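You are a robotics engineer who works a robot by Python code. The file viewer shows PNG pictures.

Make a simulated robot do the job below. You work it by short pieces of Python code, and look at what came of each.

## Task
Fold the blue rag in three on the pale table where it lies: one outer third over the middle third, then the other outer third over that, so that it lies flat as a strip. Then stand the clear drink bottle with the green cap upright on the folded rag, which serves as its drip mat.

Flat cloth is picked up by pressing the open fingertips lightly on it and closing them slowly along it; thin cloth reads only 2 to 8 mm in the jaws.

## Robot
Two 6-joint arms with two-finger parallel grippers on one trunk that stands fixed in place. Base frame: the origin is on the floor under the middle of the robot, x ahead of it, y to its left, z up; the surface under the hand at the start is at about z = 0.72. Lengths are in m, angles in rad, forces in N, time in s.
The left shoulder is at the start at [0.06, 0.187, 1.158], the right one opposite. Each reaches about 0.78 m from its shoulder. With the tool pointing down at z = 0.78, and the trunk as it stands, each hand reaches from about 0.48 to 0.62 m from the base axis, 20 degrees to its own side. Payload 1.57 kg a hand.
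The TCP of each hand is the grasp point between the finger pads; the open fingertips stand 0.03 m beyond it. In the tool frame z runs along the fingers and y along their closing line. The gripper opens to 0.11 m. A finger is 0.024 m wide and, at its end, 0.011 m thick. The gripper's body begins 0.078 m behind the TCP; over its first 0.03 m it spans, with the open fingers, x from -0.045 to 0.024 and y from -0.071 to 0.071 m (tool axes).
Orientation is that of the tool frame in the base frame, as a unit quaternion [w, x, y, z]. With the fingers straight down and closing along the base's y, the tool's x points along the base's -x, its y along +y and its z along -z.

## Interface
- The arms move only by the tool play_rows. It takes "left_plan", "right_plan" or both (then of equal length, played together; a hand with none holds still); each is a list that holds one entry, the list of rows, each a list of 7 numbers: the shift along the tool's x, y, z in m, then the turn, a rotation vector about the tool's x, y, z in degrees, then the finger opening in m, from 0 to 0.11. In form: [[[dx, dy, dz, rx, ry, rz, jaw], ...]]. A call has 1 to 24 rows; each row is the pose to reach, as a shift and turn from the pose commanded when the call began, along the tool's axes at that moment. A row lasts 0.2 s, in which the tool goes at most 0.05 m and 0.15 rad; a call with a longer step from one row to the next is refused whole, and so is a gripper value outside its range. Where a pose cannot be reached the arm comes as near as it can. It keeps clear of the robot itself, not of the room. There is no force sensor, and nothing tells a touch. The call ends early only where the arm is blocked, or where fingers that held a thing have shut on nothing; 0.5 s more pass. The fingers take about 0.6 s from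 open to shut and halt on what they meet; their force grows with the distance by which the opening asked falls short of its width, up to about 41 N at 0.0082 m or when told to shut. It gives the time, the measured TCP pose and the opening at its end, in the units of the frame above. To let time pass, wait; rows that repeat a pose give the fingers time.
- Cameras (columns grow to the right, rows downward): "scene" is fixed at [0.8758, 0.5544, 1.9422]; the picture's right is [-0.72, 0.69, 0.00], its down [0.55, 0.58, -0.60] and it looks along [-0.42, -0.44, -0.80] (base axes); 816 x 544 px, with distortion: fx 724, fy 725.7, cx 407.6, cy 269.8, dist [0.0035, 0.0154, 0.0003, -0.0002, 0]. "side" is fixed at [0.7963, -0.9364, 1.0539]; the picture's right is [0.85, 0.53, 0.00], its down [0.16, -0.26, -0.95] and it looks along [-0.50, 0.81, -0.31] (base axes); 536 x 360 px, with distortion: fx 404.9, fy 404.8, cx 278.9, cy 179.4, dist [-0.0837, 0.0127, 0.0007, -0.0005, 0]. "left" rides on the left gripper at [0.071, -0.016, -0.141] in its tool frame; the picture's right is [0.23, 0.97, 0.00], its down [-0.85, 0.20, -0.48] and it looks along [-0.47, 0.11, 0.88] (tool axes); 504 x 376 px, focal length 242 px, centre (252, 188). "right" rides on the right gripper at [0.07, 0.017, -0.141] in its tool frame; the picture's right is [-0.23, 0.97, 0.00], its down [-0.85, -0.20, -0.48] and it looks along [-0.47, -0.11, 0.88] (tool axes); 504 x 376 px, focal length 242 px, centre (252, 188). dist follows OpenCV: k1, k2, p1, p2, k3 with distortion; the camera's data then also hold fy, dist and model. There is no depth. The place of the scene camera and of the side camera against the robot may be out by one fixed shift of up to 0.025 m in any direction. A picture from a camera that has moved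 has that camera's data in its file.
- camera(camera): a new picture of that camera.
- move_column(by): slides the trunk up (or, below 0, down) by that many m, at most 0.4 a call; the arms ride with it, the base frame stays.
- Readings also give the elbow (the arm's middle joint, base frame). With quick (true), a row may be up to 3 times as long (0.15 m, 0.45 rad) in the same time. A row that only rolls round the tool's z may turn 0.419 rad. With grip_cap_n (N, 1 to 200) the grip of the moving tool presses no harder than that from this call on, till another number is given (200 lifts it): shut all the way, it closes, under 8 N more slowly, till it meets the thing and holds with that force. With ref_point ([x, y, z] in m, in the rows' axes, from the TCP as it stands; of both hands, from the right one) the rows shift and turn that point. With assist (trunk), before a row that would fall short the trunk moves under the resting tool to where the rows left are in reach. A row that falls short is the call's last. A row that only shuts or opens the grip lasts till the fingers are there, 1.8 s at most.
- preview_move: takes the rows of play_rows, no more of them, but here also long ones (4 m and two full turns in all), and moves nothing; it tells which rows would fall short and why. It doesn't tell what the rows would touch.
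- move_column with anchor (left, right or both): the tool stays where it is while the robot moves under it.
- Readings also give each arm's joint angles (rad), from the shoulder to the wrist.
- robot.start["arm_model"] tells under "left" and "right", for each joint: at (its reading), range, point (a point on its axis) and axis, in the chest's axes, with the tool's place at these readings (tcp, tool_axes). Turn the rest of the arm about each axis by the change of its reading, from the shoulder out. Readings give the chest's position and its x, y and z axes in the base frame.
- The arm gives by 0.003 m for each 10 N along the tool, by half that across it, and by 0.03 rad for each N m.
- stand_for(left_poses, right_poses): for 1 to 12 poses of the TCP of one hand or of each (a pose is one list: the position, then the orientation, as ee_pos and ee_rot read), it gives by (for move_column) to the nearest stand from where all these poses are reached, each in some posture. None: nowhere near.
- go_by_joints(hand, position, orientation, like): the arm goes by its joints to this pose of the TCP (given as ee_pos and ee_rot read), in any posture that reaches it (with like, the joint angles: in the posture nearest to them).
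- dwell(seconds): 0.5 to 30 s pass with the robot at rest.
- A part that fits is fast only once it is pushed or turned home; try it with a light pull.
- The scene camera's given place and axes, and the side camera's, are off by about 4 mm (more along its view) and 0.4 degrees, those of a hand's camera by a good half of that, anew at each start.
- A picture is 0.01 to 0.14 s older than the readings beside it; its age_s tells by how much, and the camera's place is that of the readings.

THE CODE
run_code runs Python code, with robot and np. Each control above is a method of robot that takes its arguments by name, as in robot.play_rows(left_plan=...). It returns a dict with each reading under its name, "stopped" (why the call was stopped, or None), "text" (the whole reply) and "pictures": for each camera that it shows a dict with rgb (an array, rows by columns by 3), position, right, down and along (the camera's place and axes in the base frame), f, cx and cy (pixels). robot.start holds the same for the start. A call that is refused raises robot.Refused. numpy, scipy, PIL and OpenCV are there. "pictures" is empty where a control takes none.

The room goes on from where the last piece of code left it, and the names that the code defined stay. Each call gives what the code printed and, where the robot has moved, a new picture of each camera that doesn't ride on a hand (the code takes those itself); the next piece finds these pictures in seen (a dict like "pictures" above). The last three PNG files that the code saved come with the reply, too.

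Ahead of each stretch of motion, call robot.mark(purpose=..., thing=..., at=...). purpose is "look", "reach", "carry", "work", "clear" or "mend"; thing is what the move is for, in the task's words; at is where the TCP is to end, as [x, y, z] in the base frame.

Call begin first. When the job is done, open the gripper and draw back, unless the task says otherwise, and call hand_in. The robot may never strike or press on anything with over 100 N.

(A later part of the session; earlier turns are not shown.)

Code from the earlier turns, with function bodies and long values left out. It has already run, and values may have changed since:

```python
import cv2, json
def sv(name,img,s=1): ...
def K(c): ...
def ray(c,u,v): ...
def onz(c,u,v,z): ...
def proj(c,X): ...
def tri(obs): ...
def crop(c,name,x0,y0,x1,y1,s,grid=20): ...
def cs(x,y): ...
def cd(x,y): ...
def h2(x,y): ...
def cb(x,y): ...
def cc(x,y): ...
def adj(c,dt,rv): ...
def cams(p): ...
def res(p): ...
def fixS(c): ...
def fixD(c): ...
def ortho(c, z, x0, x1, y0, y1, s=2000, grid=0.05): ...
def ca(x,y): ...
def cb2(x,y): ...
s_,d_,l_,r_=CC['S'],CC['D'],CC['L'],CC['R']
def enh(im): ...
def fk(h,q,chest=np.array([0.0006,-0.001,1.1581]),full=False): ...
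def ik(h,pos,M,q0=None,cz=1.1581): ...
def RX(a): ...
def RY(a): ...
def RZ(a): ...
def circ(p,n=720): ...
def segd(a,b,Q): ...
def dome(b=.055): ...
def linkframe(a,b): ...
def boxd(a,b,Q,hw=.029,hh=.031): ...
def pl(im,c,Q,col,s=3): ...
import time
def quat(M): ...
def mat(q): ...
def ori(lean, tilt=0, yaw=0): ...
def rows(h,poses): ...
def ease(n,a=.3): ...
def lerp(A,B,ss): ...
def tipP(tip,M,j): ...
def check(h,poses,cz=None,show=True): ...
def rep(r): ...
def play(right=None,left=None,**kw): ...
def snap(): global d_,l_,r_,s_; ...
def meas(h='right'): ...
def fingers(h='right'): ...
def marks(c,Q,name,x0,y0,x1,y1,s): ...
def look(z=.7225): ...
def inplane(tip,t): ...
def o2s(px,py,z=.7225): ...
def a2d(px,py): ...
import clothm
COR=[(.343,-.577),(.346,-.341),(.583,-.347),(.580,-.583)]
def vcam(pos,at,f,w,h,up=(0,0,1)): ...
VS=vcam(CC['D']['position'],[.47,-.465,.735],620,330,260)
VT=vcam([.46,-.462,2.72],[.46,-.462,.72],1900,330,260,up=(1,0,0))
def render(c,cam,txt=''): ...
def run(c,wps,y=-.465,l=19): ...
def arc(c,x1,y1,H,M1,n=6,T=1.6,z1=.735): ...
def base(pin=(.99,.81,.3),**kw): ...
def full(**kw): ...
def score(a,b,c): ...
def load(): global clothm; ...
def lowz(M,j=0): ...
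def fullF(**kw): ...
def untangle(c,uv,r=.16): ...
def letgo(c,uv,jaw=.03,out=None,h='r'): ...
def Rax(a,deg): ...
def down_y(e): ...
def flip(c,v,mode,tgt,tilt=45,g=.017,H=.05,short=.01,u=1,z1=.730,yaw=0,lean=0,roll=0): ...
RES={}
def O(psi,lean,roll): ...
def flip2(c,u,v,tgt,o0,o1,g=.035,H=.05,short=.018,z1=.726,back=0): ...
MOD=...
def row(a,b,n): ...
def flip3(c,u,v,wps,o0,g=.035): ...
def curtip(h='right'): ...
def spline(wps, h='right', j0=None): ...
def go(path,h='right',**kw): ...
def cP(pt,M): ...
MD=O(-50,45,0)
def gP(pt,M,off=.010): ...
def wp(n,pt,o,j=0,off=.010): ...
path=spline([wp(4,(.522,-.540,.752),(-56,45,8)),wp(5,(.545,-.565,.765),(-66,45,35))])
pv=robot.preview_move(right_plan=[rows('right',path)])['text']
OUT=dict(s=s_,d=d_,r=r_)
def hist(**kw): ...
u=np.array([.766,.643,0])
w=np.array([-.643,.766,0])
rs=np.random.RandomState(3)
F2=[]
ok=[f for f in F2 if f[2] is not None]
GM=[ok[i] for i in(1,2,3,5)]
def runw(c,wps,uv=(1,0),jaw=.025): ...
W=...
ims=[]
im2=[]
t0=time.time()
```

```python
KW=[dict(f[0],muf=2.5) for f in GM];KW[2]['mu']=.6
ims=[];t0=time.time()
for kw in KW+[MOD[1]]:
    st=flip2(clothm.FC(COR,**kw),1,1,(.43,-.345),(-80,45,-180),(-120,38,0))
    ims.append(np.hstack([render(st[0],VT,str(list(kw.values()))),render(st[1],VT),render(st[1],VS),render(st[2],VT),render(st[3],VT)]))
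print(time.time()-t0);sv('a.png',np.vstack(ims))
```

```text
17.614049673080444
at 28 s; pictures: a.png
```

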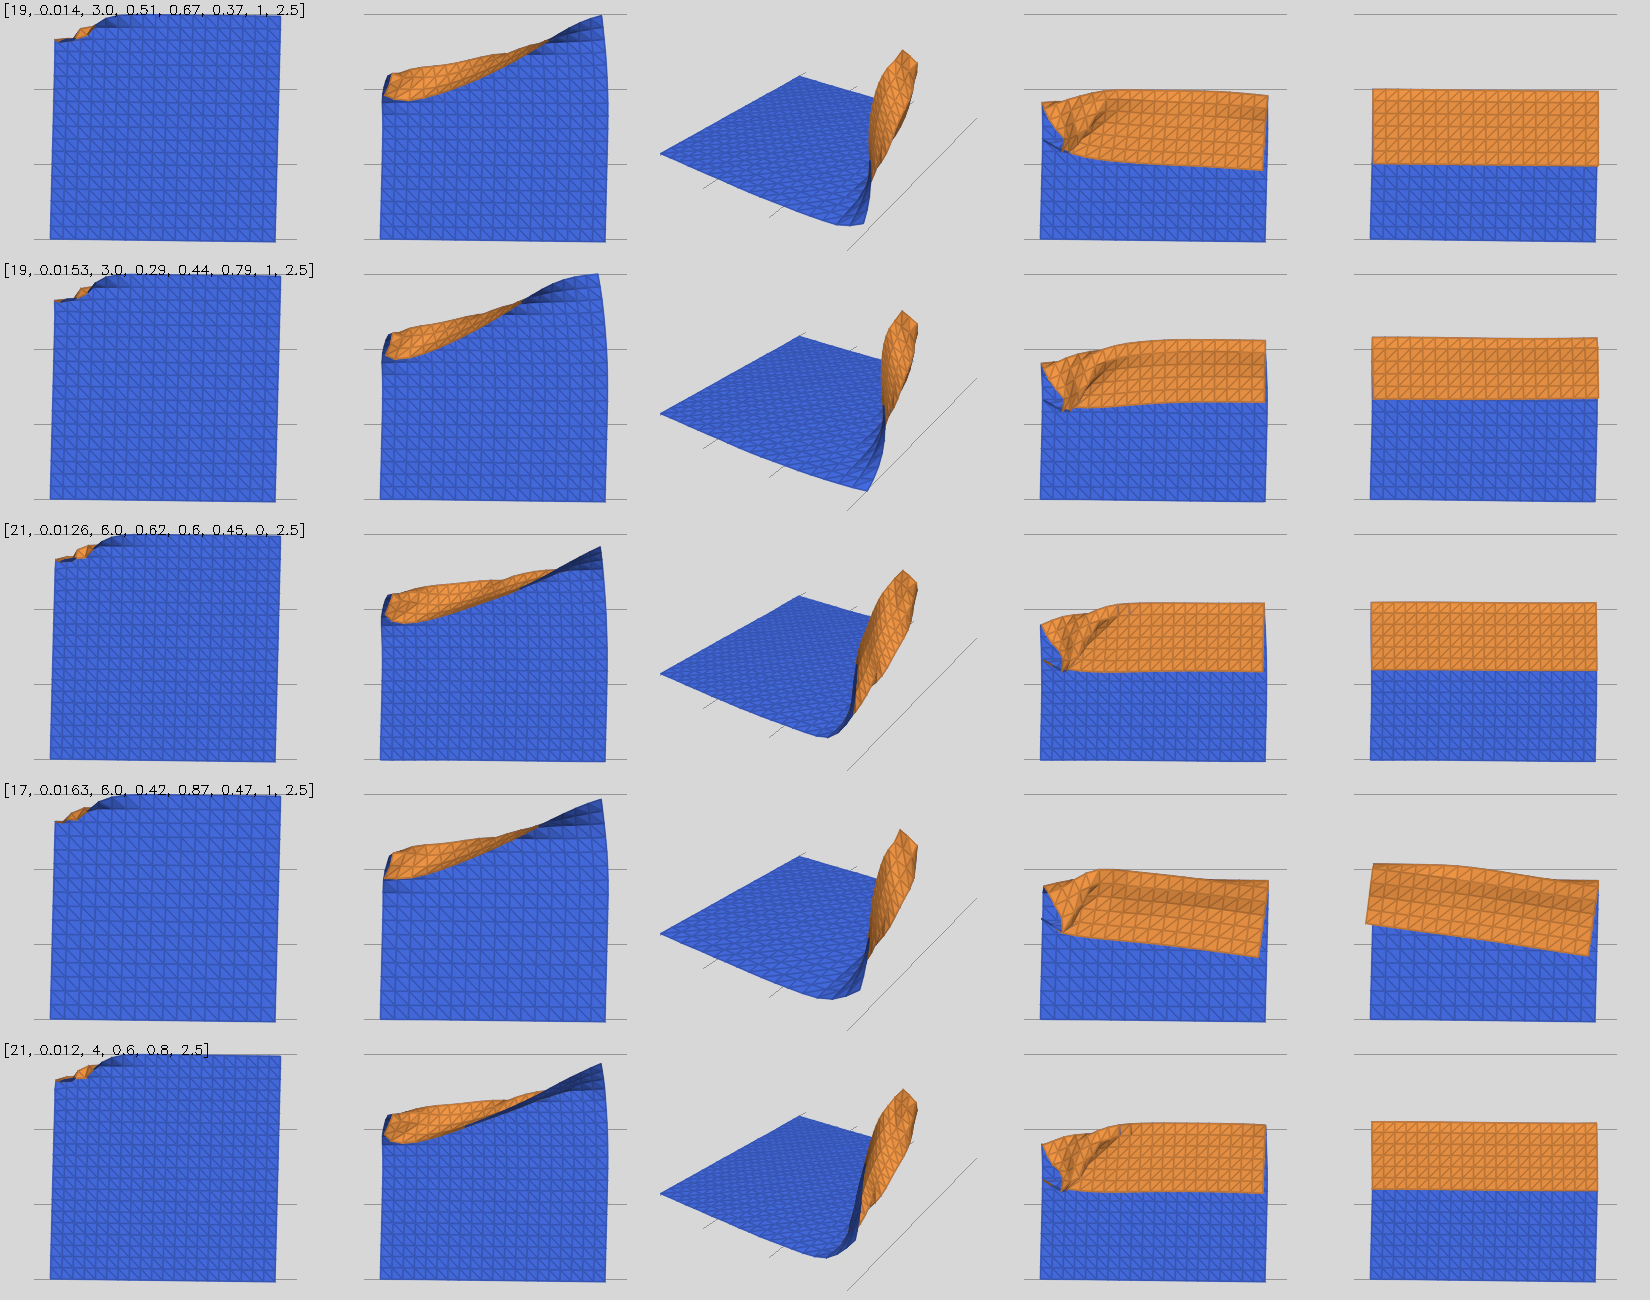

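```python
GS=[f[4] for f in GM];GS[2].mu=.6
W={'in25':[(.5,(.51,-.555,.785),(-72,45,80)),(.5,(.465,-.545,.772),(-75,48,125)),(.5,(.44,-.548,.738),(-75,50,160))],
'in40':[(.5,(.51,-.545,.785),(-72,45,75)),(.5,(.465,-.53,.772),(-75,48,120)),(.5,(.44,-.54,.738),(-75,50,150))],
'in25 r100':[(.5,(.51,-.555,.785),(-62,50,60)),(.5,(.465,-.545,.772),(-60,55,85)),(.5,(.44,-.548,.740),(-60,55,105))],
'in40 r100':[(.5,(.51,-.545,.785),(-62,50,60)),(.5,(.465,-.53,.772),(-60,55,85)),(.5,(.44,-.54,.740),(-60,55,105))],
'in25 l70':[(.5,(.51,-.555,.785),(-70,62,75)),(.5,(.465,-.545,.772),(-75,70,120)),(.5,(.44,-.548,.745),(-75,68,150))]}
def tryW(W,G=None,uv=(1,0)):
    ims=[];im2=[];t0=time.time()
    for n,w_ in W.items():
        sts=[runw(c,w_,uv) for c in (G or GS)];RES[n]=sts
        ims.append(np.hstack([render(s[-2],VT,n) for s in sts]+[render(sts[0][0],VS)]));im2.append(np.hstack([render(s[-1],VT,n) for s in sts]+[render(sts[0][1],VS)]))
    print(time.time()-t0);sv('a.png',np.vstack(ims));sv('b.png',np.vstack(im2))
tryW(W)
```

```text
56.05260872840881
at 28 s; pictures: a.png, b.png
```

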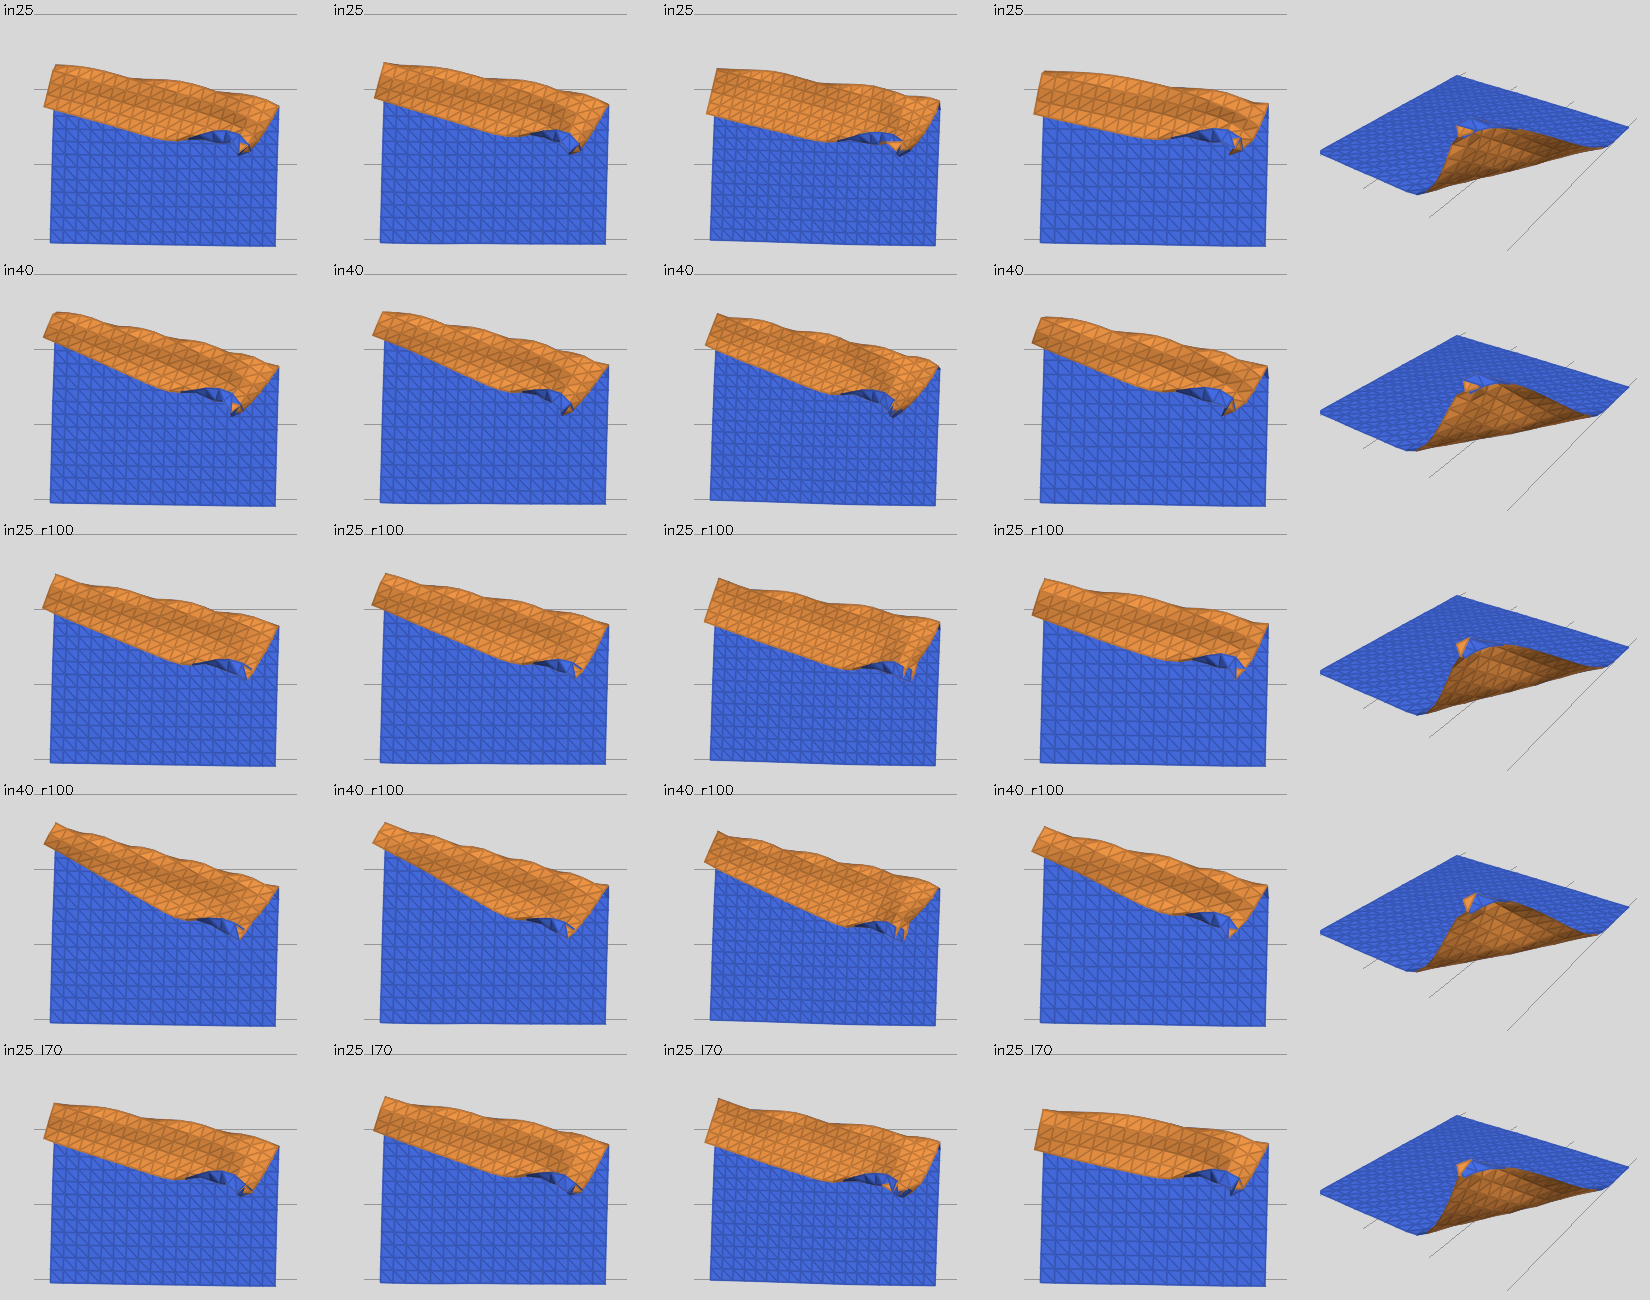

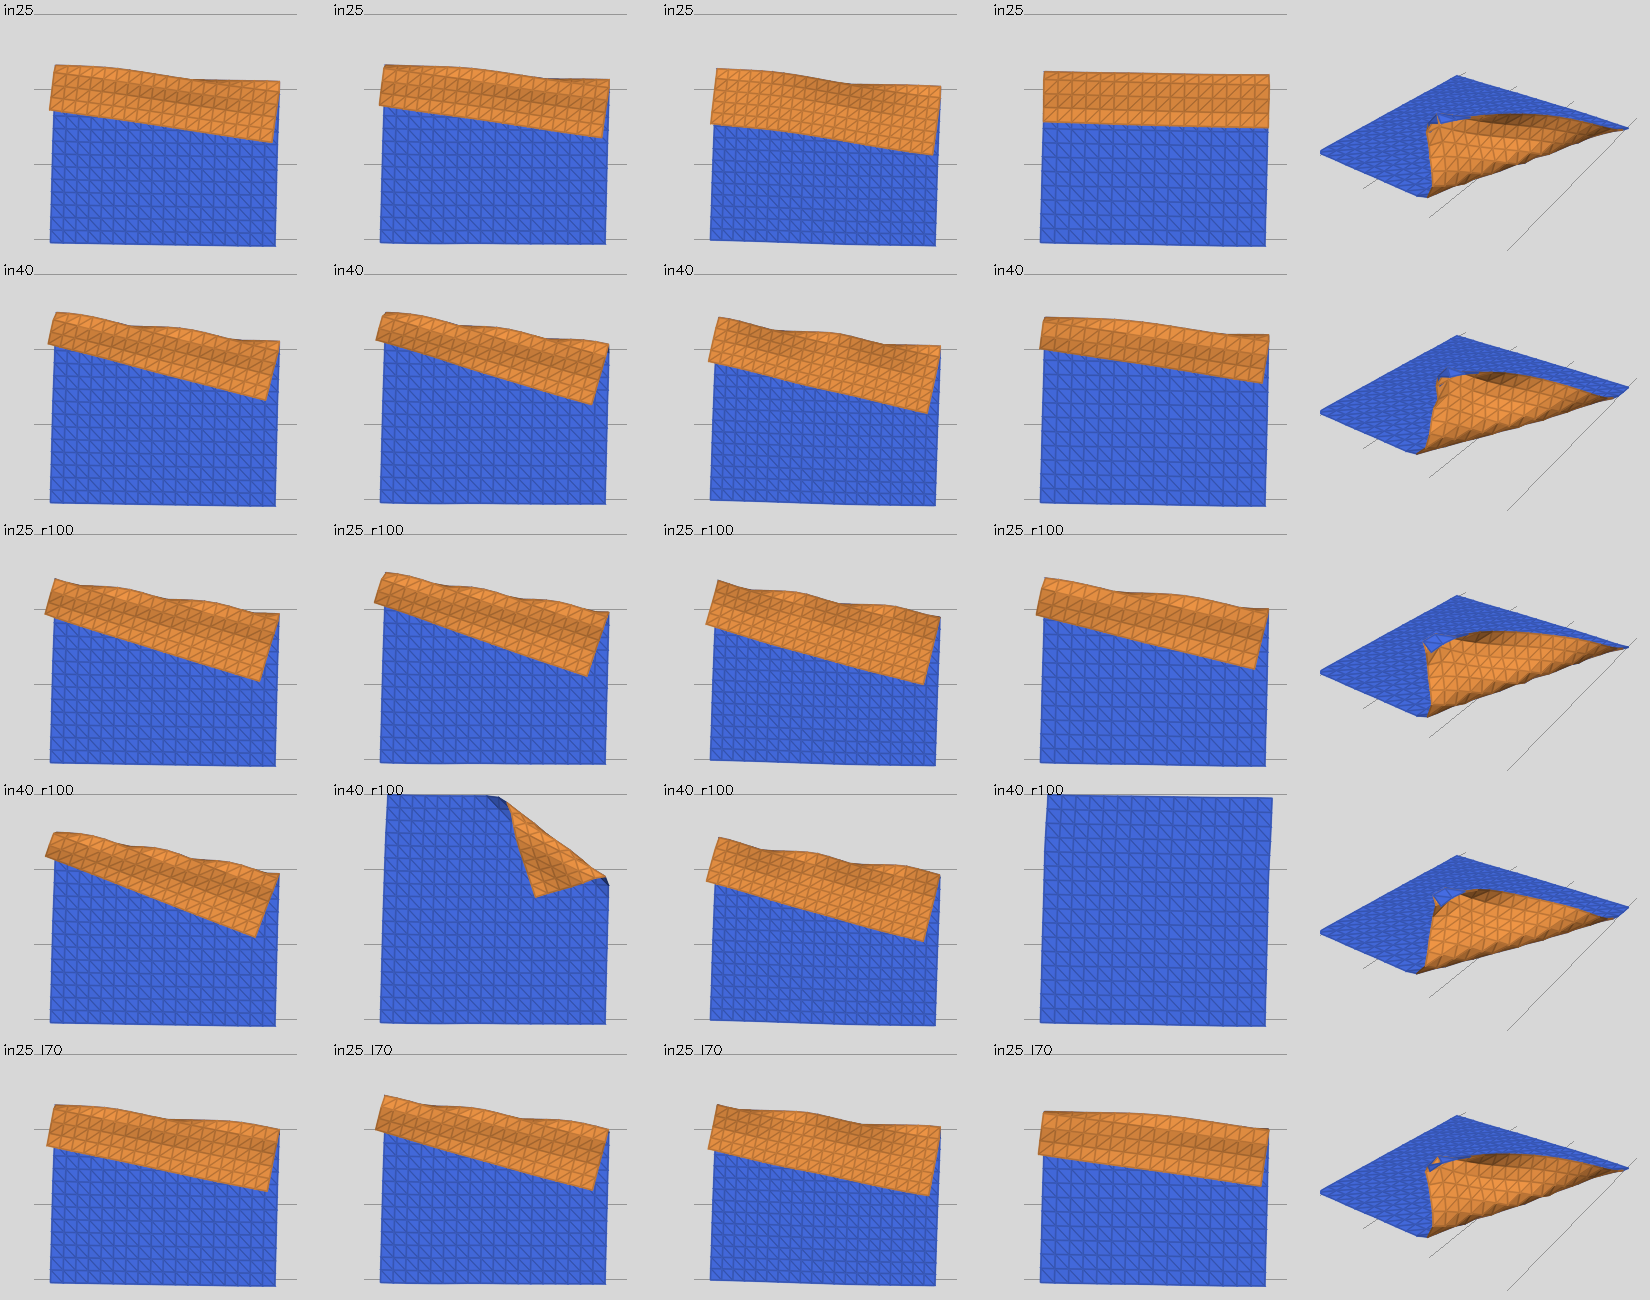

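```python
def mk(kw,lat,g):
    c=clothm.FC([(.345,-.577),(.346,-.343),(.583,-.350),(.582,-.585)],**kw);M=O(-109,45,0);uu=np.array([np.cos(np.radians(-19)),np.sin(np.radians(-19)),0]);ww=np.array([-uu[1],uu[0],0])
    pt=c.at(1,0)+lat*ww-g*uu;pt[2]=.718;tp=cP(pt,M)
    c.go(.02,r=(tp+[0,0,.02],M,.03));c.go(.15,r=(tp,M,.03));c.go(.6,puff=True,r=(tp-.013*uu,M,0))
    for T,p,o in[(.6,(.545,-.565,.763),(-66,45,35)),(.3,(.545,-.565,.763),(-66,45,35))]: c.go(T,r=(gP(p,O(*o)),O(*o),0))
    return c
G2=[mk(kw,lat,g) for kw,lat,g in zip(KW,(.008,.011,.011,.008),(.02,.021,.021,.021))]
ims=[]
for c in G2+GS[:2]:
    im=cv2.resize(np.ascontiguousarray(OUT['d']['rgb'][245:320,200:335]),None,fx=4,fy=4,interpolation=cv2.INTER_CUBIC)
    I=np.arange(c.N**2).reshape(c.N,c.N);b=np.r_[I[:,0],I[-1]]
    cv2.polylines(im,[((proj(OUT['d'],c.x[b])-[199.5,244.5])*4).astype(np.int32)],False,(255,0,0),1);ims.append(im);print(c.at(1,0).round(3))
sv('c.png',np.vstack([np.hstack(ims[:3]),np.hstack(ims[3:])]))
W={'A':[(.5,(.51,-.555,.785),(-72,45,80)),(.5,(.465,-.545,.772),(-75,48,125)),(.5,(.44,-.548,.738),(-75,50,160))],
'B':[(.5,(.51,-.552,.785),(-72,45,80)),(.5,(.46,-.542,.772),(-75,48,125)),(.3,(.435,-.548,.755),(-75,50,150)),(.4,(.43,-.562,.738),(-75,50,170))],
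'C':[(.5,(.51,-.55,.795),(-72,45,80)),(.5,(.46,-.542,.79),(-75,48,125)),(.3,(.44,-.55,.77),(-75,50,150)),(.4,(.435,-.562,.738),(-75,50,170))],
'D':[(.5,(.51,-.545,.785),(-72,45,80)),(.5,(.46,-.532,.772),(-75,48,125)),(.3,(.43,-.545,.755),(-75,50,150)),(.4,(.43,-.57,.738),(-75,50,170))]}
tryW(W,G2)
```

```text
[ 0.552 -0.57   0.758]
[ 0.549 -0.575  0.761]
[ 0.545 -0.569  0.749]
[ 0.568 -0.582  0.765]
[ 0.546 -0.568  0.76 ]
[ 0.546 -0.569  0.761]
42.87832474708557
at 28 s; pictures: c.png, a.png, b.png
```

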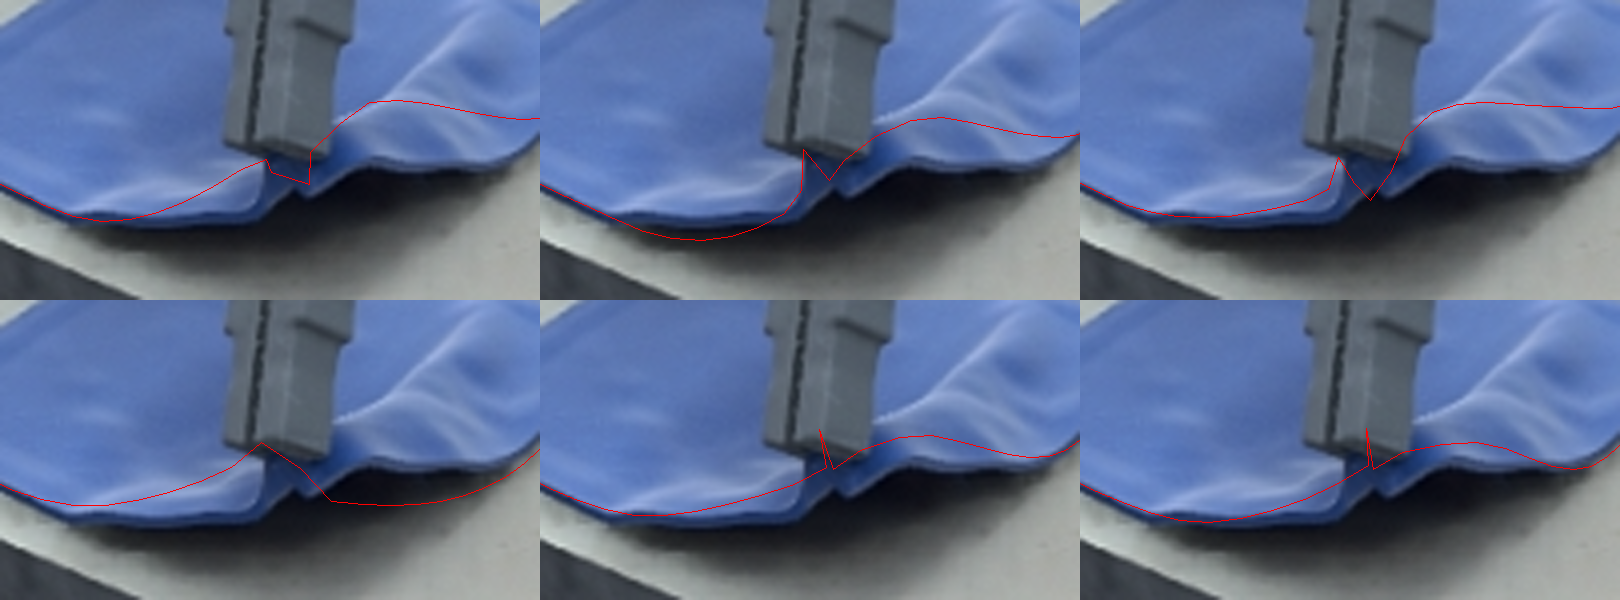

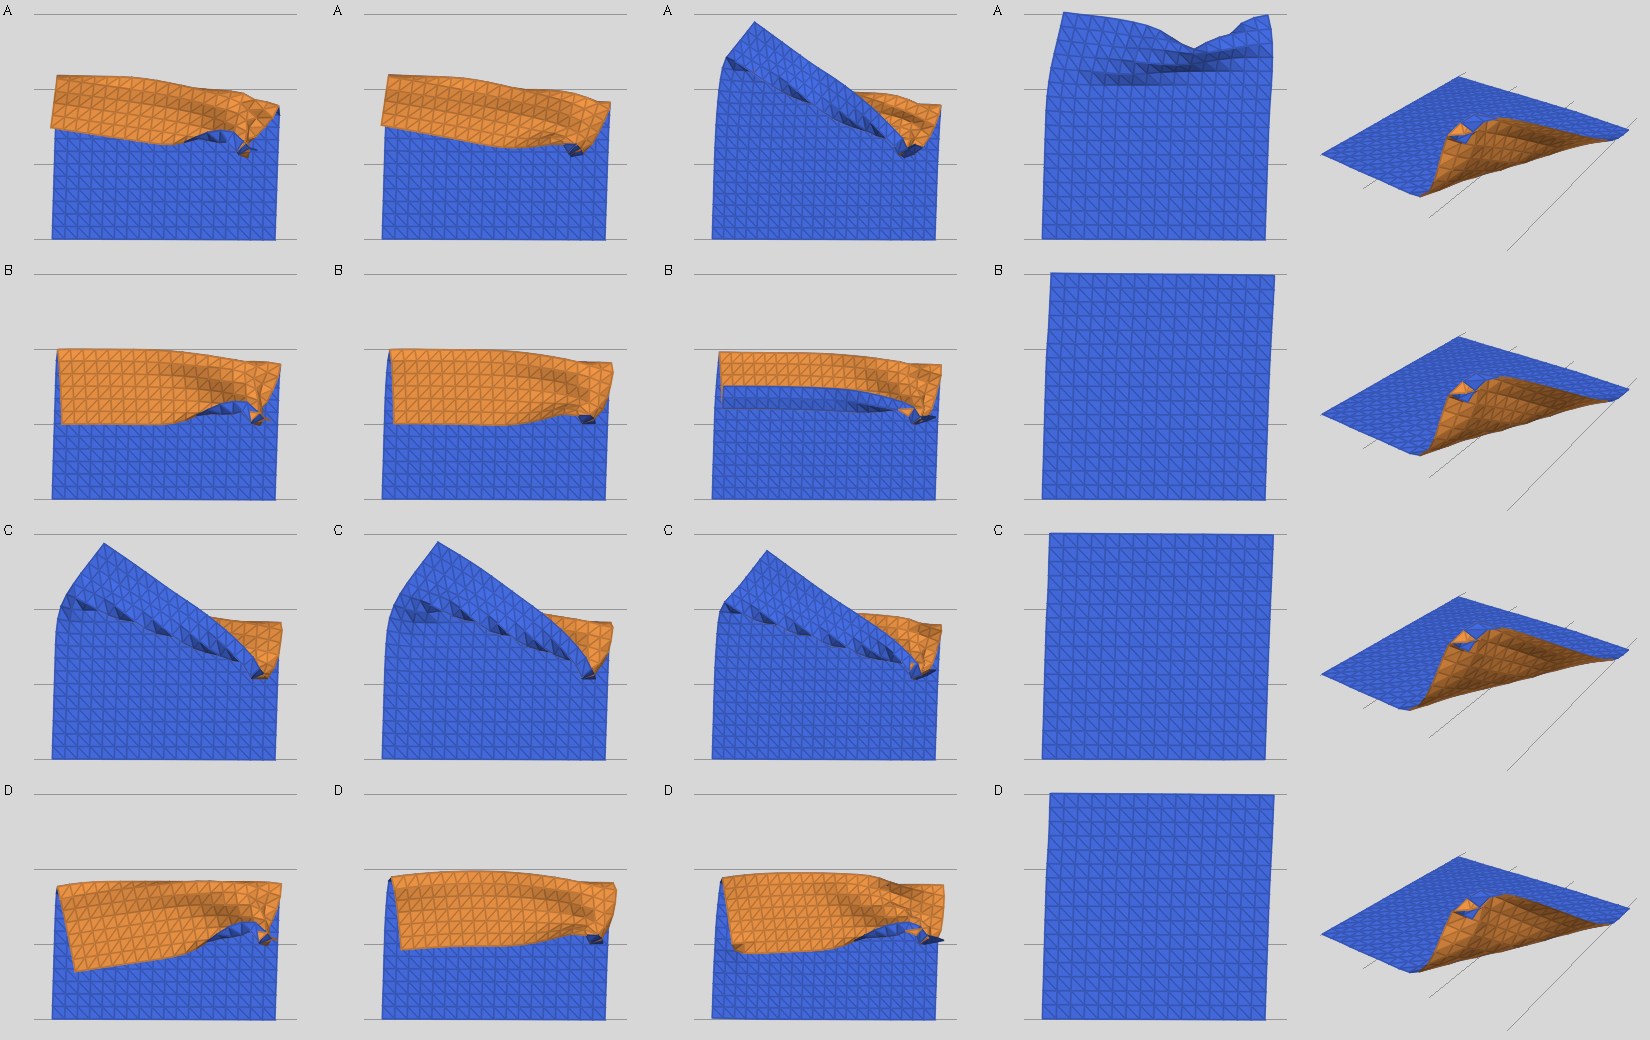

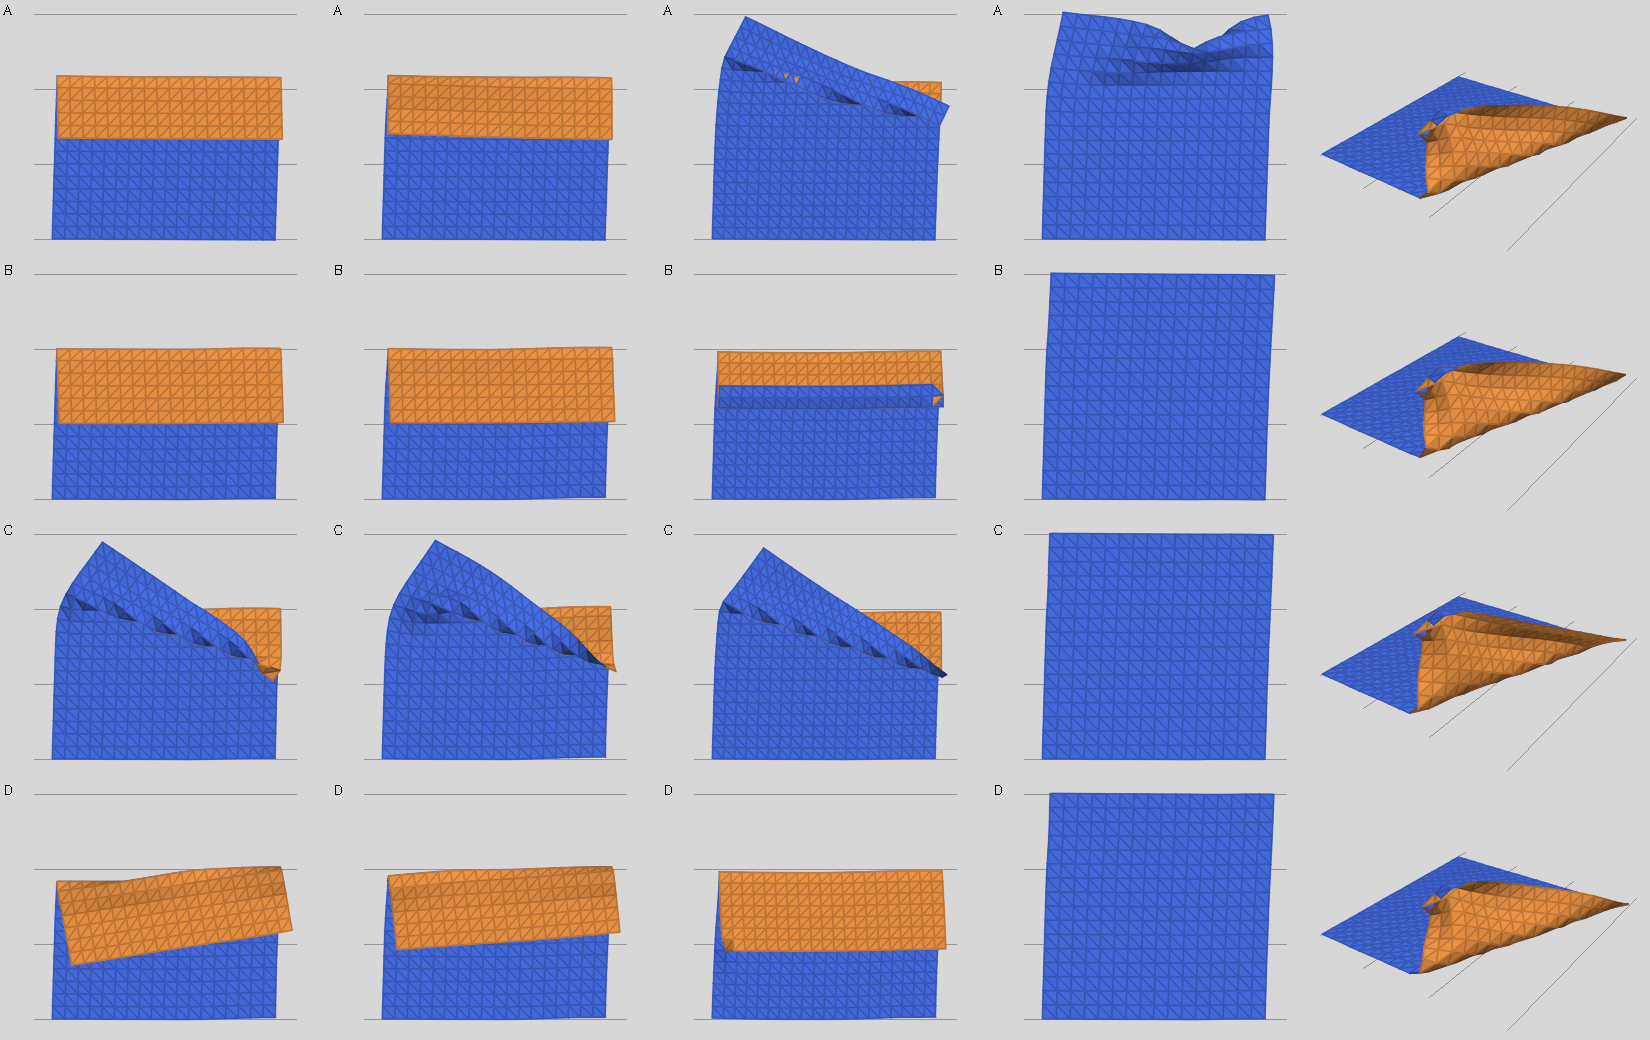

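```python
path=spline([wp(7,(.510,-.536,.778),(-71,45,78)),wp(6,(.466,-.520,.766),(-74,47,120)),wp(5,(.446,-.527,.747),(-75,48,150))])
check('right',path);pv=robot.preview_move(right_plan=[rows('right',path)])['text'];print(pv)
if 'every row' in pv:
    robot.mark(purpose='work',thing='fold the far third of the blue rag over the middle',at=[.44,-.53,.76])
    go(path);look()
```

```text
[ 0.541 -0.571  0.771] 0.0 [ 0.47  1.07  1.37  1.67 -0.47 -0.47] err 0.0000 fan 0.040 step 0.002 0.075
[ 0.537 -0.568  0.773] 0.0 [ 0.47  1.06  1.39  1.66 -0.48 -0.36] err 0.0000 fan 0.041 step 0.005 0.102
[ 0.531 -0.563  0.774] 0.0 [ 0.46  1.04  1.43  1.65 -0.49 -0.21] err 0.0000 fan 0.042 step 0.008 0.121
[ 0.524 -0.557  0.776] 0.0 [ 0.45  1.02  1.47  1.63 -0.5  -0.05] err 0.0000 fan 0.043 step 0.009 0.132
[ 0.516 -0.551  0.778] 0.0 [ 0.44  0.99  1.52  1.61 -0.52  0.13] err 0.0000 fan 0.045 step 0.010 0.134
[ 0.508 -0.545  0.779] 0.0 [ 0.43  0.97  1.57  1.57 -0.53  0.31] err 0.0000 fan 0.046 step 0.010 0.130
[ 0.501 -0.541  0.779] 0.0 [ 0.42  0.95  1.62  1.52 -0.54  0.49] err 0.0000 fan 0.046 step 0.009 0.121
[ 0.494 -0.536  0.779] 0.0 [ 0.42  0.94  1.67  1.46 -0.56  0.68] err 0.0000 fan 0.047 step 0.009 0.121
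[ 0.486 -0.531  0.777] 0.0 [ 0.41  0.93  1.71  1.41 -0.58  0.89] err 0.0000 fan 0.048 step 0.010 0.131
[ 0.478 -0.527  0.774] 0.0 [ 0.4   0.93  1.76  1.36 -0.6   1.09] err 0.0000 fan 0.049 step 0.010 0.136
[ 0.469 -0.523  0.77 ] 0.0 [ 0.39  0.92  1.8   1.32 -0.62  1.28] err 0.0000 fan 0.049 step 0.010 0.135
[ 0.462 -0.52   0.766] 0.0 [ 0.39  0.93  1.83  1.29 -0.63  1.46] err 0.0000 fan 0.050 step 0.009 0.130
[ 0.457 -0.519  0.762] 0.0 [ 0.39  0.93  1.85  1.27 -0.64  1.61] err 0.0000 fan 0.050 step 0.007 0.119
[ 0.452 -0.519  0.758] 0.0 [ 0.39  0.94  1.86  1.24 -0.66  1.76] err 0.0000 fan 0.049 step 0.006 0.119
[ 0.447 -0.52   0.752] 0.0 [ 0.4   0.96  1.87  1.21 -0.67  1.92] err 0.0000 fan 0.049 step 0.007 0.125
[ 0.443 -0.521  0.747] 0.0 [ 0.4   0.97  1.88  1.18 -0.68  2.08] err 0.0000 fan 0.048 step 0.007 0.120
[ 0.441 -0.522  0.742] 0.0 [ 0.4   0.98  1.88  1.16 -0.69  2.2 ] err 0.0000 fan 0.048 step 0.005 0.102
[ 0.44  -0.523  0.741] 0.0 [ 0.4   0.99  1.88  1.15 -0.7   2.28] err 0.0000 fan 0.048 step 0.002 0.071
every row is in reach
t 32.5 stopped None chest [0.0013, -0.0011, 1.0268]
left [0.4036, -0.0614, 0.9634] err [ 0.8  0.3 -1.5] rot [0. 0. 0.] jaw 0.1101 [-0.628, 0.529, 0.0, 1.368, 0.0, 1.246, 0.628]
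right [0.4357, -0.5007, 0.7591] err [ 1.8  0.5 -1.5] rot [-0.16  0.17 -0.3 ] jaw 0.0023 [0.398, 0.988, 0.0, 1.887, 1.155, -0.703, 2.285]
at 33 s; pictures: scene, side, r.png, a.png, b.png
```

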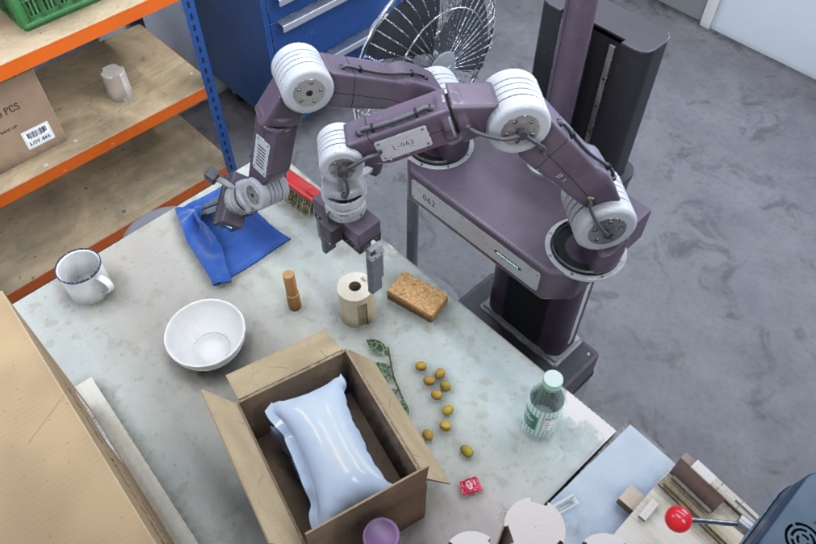

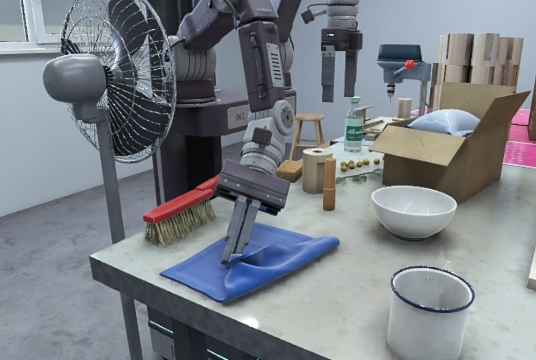

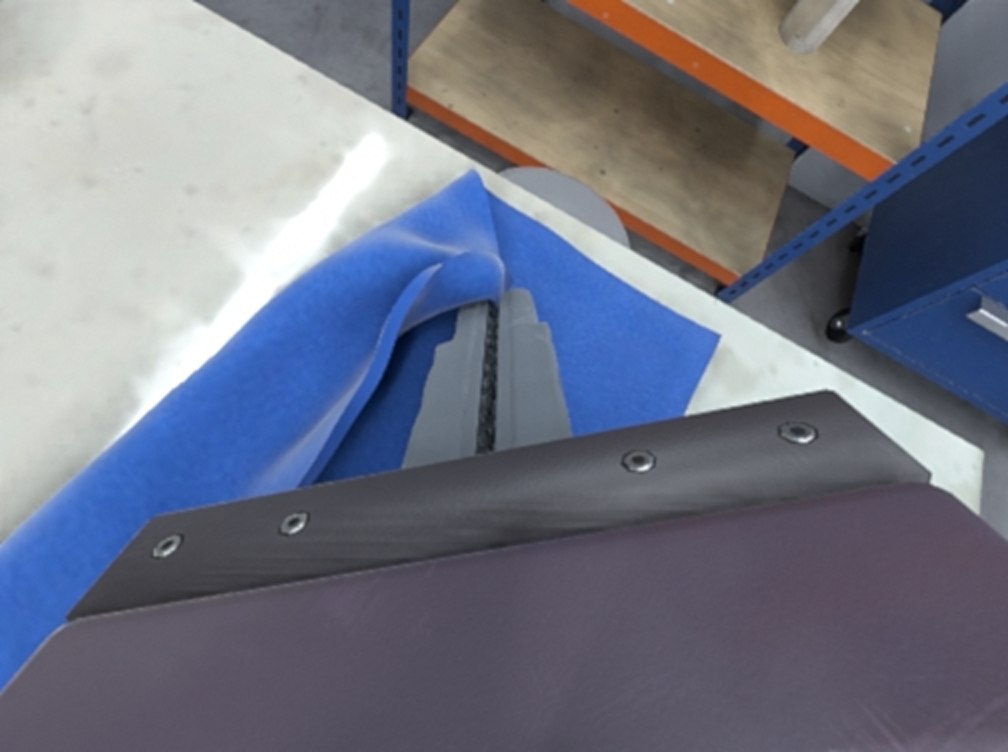

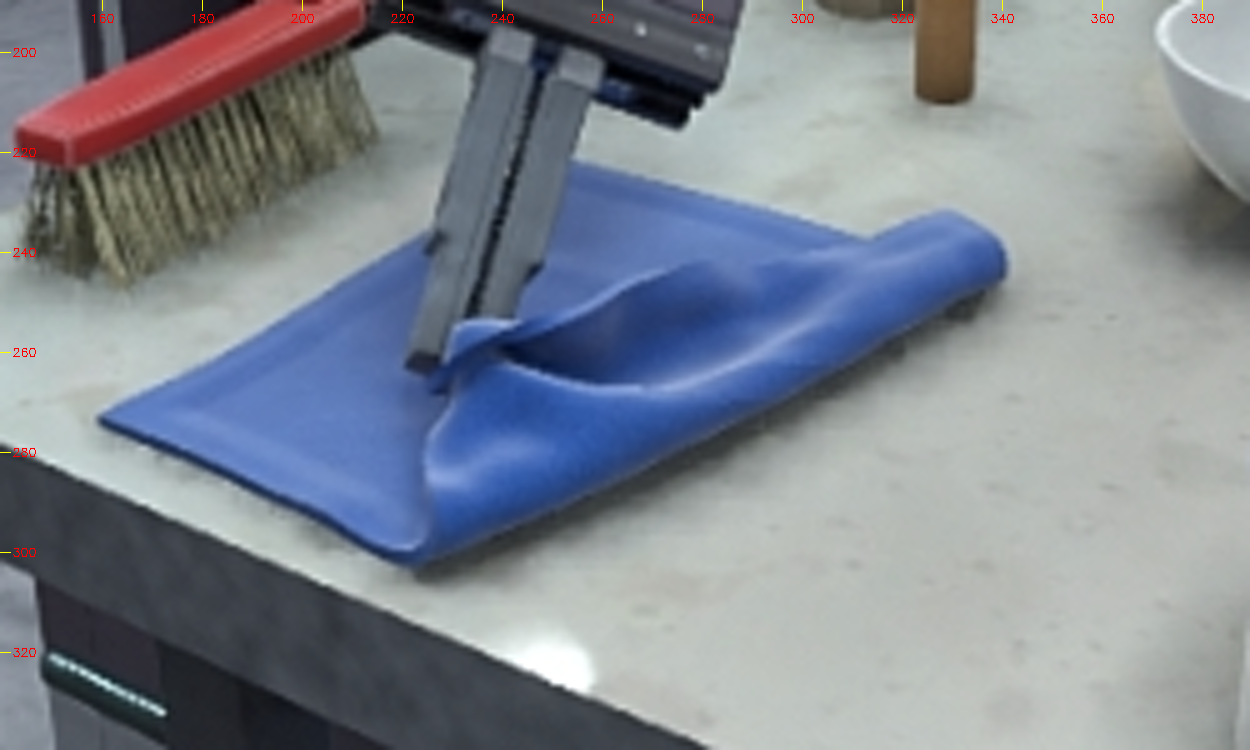

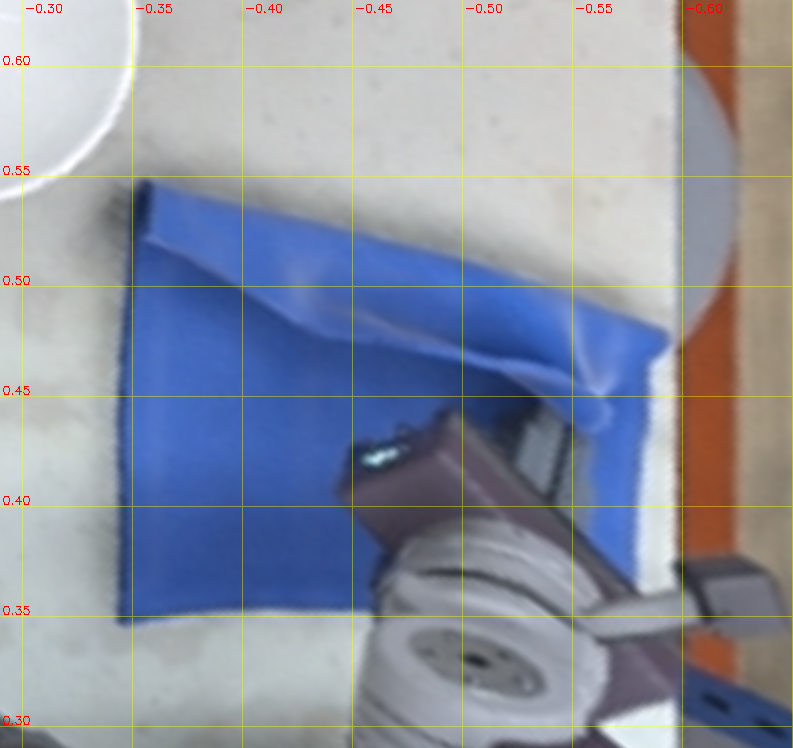

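```python
ARC=dict(s=s_,d=d_,r=r_)
def toarc(c):
    c=c.copy()
    for T,p,o in[(.8,(.510,-.536,.776),(-71,45,78)),(.8,(.466,-.520,.764),(-74,47,120)),(.7,(.447,-.527,.744),(-75,48,150)),(.3,(.447,-.527,.744),(-75,48,150))]: c.go(T,r=(gP(p,O(*o)),O(*o),0))
    return c
def foldx(c):
    X=c.x.reshape(c.N,c.N,3);return X[:,[-1,c.N//2,0],0].max(0)+.002
rs=np.random.RandomState(5);F3=[];t0=time.time()
while time.time()-t0<130:
    kw=dict(N=int(rs.choice([19,21,23])),Lb=round(rs.uniform(.011,.016),4),Lm=3.,Ls=round(float(np.exp(rs.uniform(np.log(.25),np.log(1)))),2),mu=round(rs.uniform(.5,.9),2),mus=round(rs.uniform(.4,.9),2),ang=int(rs.rand()<.7),muf=2.5)
    lat,g=round(rs.uniform(.008,.017),4),round(rs.uniform(.02,.027),4)
    c=toarc(mk(kw,lat,g));e=np.r_[foldx(c)-[.549,.518,.480],c.at(1,1)[:2]-[.522,-.355]]
    F3.append((np.linalg.norm(e)*1000,kw,(lat,g),c,e))
F3.sort(key=lambda f:f[0])
for f in F3[:10]: print(round(f[0]),f[1],f[2],(f[4]*1000).round())
sv('a.png',np.vstack([np.hstack([render(f[3],v) for f in F3[k:k+5]]) for k in(0,5) for v in(VS,VT)]))
crop(d_,'b.png',195,215,350,315,8);sv('l.png',l_['rgb'][:200,:200],5)
```

```text
16 {'N': 23, 'Lb': 0.0113, 'Lm': 3.0, 'Ls': 0.37, 'mu': 0.59, 'mus': 0.87, 'ang': 1, 'muf': 2.5} (0.0115, 0.0221) [ 4.  2.  3.  3. 16.]
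16 {'N': 21, 'Lb': 0.0119, 'Lm': 3.0, 'Ls': 0.33, 'mu': 0.83, 'mus': 0.81, 'ang': 1, 'muf': 2.5} (0.0162, 0.0204) [ 0.  5.  0. -5. 15.]
17 {'N': 21, 'Lb': 0.0146, 'Lm': 3.0, 'Ls': 0.3, 'mu': 0.55, 'mus': 0.7, 'ang': 0, 'muf': 2.5} (0.0161, 0.0218) [ 1.  6.  2. -6. 14.]
17 {'N': 23, 'Lb': 0.0145, 'Lm': 3.0, 'Ls': 0.74, 'mu': 0.51, 'mus': 0.69, 'ang': 1, 'muf': 2.5} (0.0126, 0.0245) [ 4.  1.  2.  6. 15.]
17 {'N': 21, 'Lb': 0.0149, 'Lm': 3.0, 'Ls': 0.59, 'mu': 0.56, 'mus': 0.85, 'ang': 0, 'muf': 2.5} (0.0125, 0.0245) [ 2.  5. -1. -5. 15.]
17 {'N': 23, 'Lb': 0.0114, 'Lm': 3.0, 'Ls': 0.4, 'mu': 0.51, 'mus': 0.48, 'ang': 1, 'muf': 2.5} (0.0105, 0.0224) [ 4.  1.  3.  5. 16.]
18 {'N': 21, 'Lb': 0.0129, 'Lm': 3.0, 'Ls': 0.52, 'mu': 0.77, 'mus': 0.54, 'ang': 0, 'muf': 2.5} (0.0143, 0.0207) [ 1.  5. -0. -6. 16.]
18 {'N': 23, 'Lb': 0.0139, 'Lm': 3.0, 'Ls': 0.92, 'mu': 0.88, 'mus': 0.46, 'ang': 0, 'muf': 2.5} (0.0111, 0.0207) [-1.  2.  4. -4. 17.]
18 {'N': 23, 'Lb': 0.0154, 'Lm': 3.0, 'Ls': 0.33, 'mu': 0.87, 'mus': 0.64, 'ang': 1, 'muf': 2.5} (0.0149, 0.0236) [ 4.  4.  3.  8. 15.]
19 {'N': 21, 'Lb': 0.0117, 'Lm': 3.0, 'Ls': 0.61, 'mu': 0.65, 'mus': 0.63, 'ang': 1, 'muf': 2.5} (0.0096, 0.024) [ 1.  5. -1.  7. 16.]
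at 33 s; pictures: a.png, b.png, l.png
```

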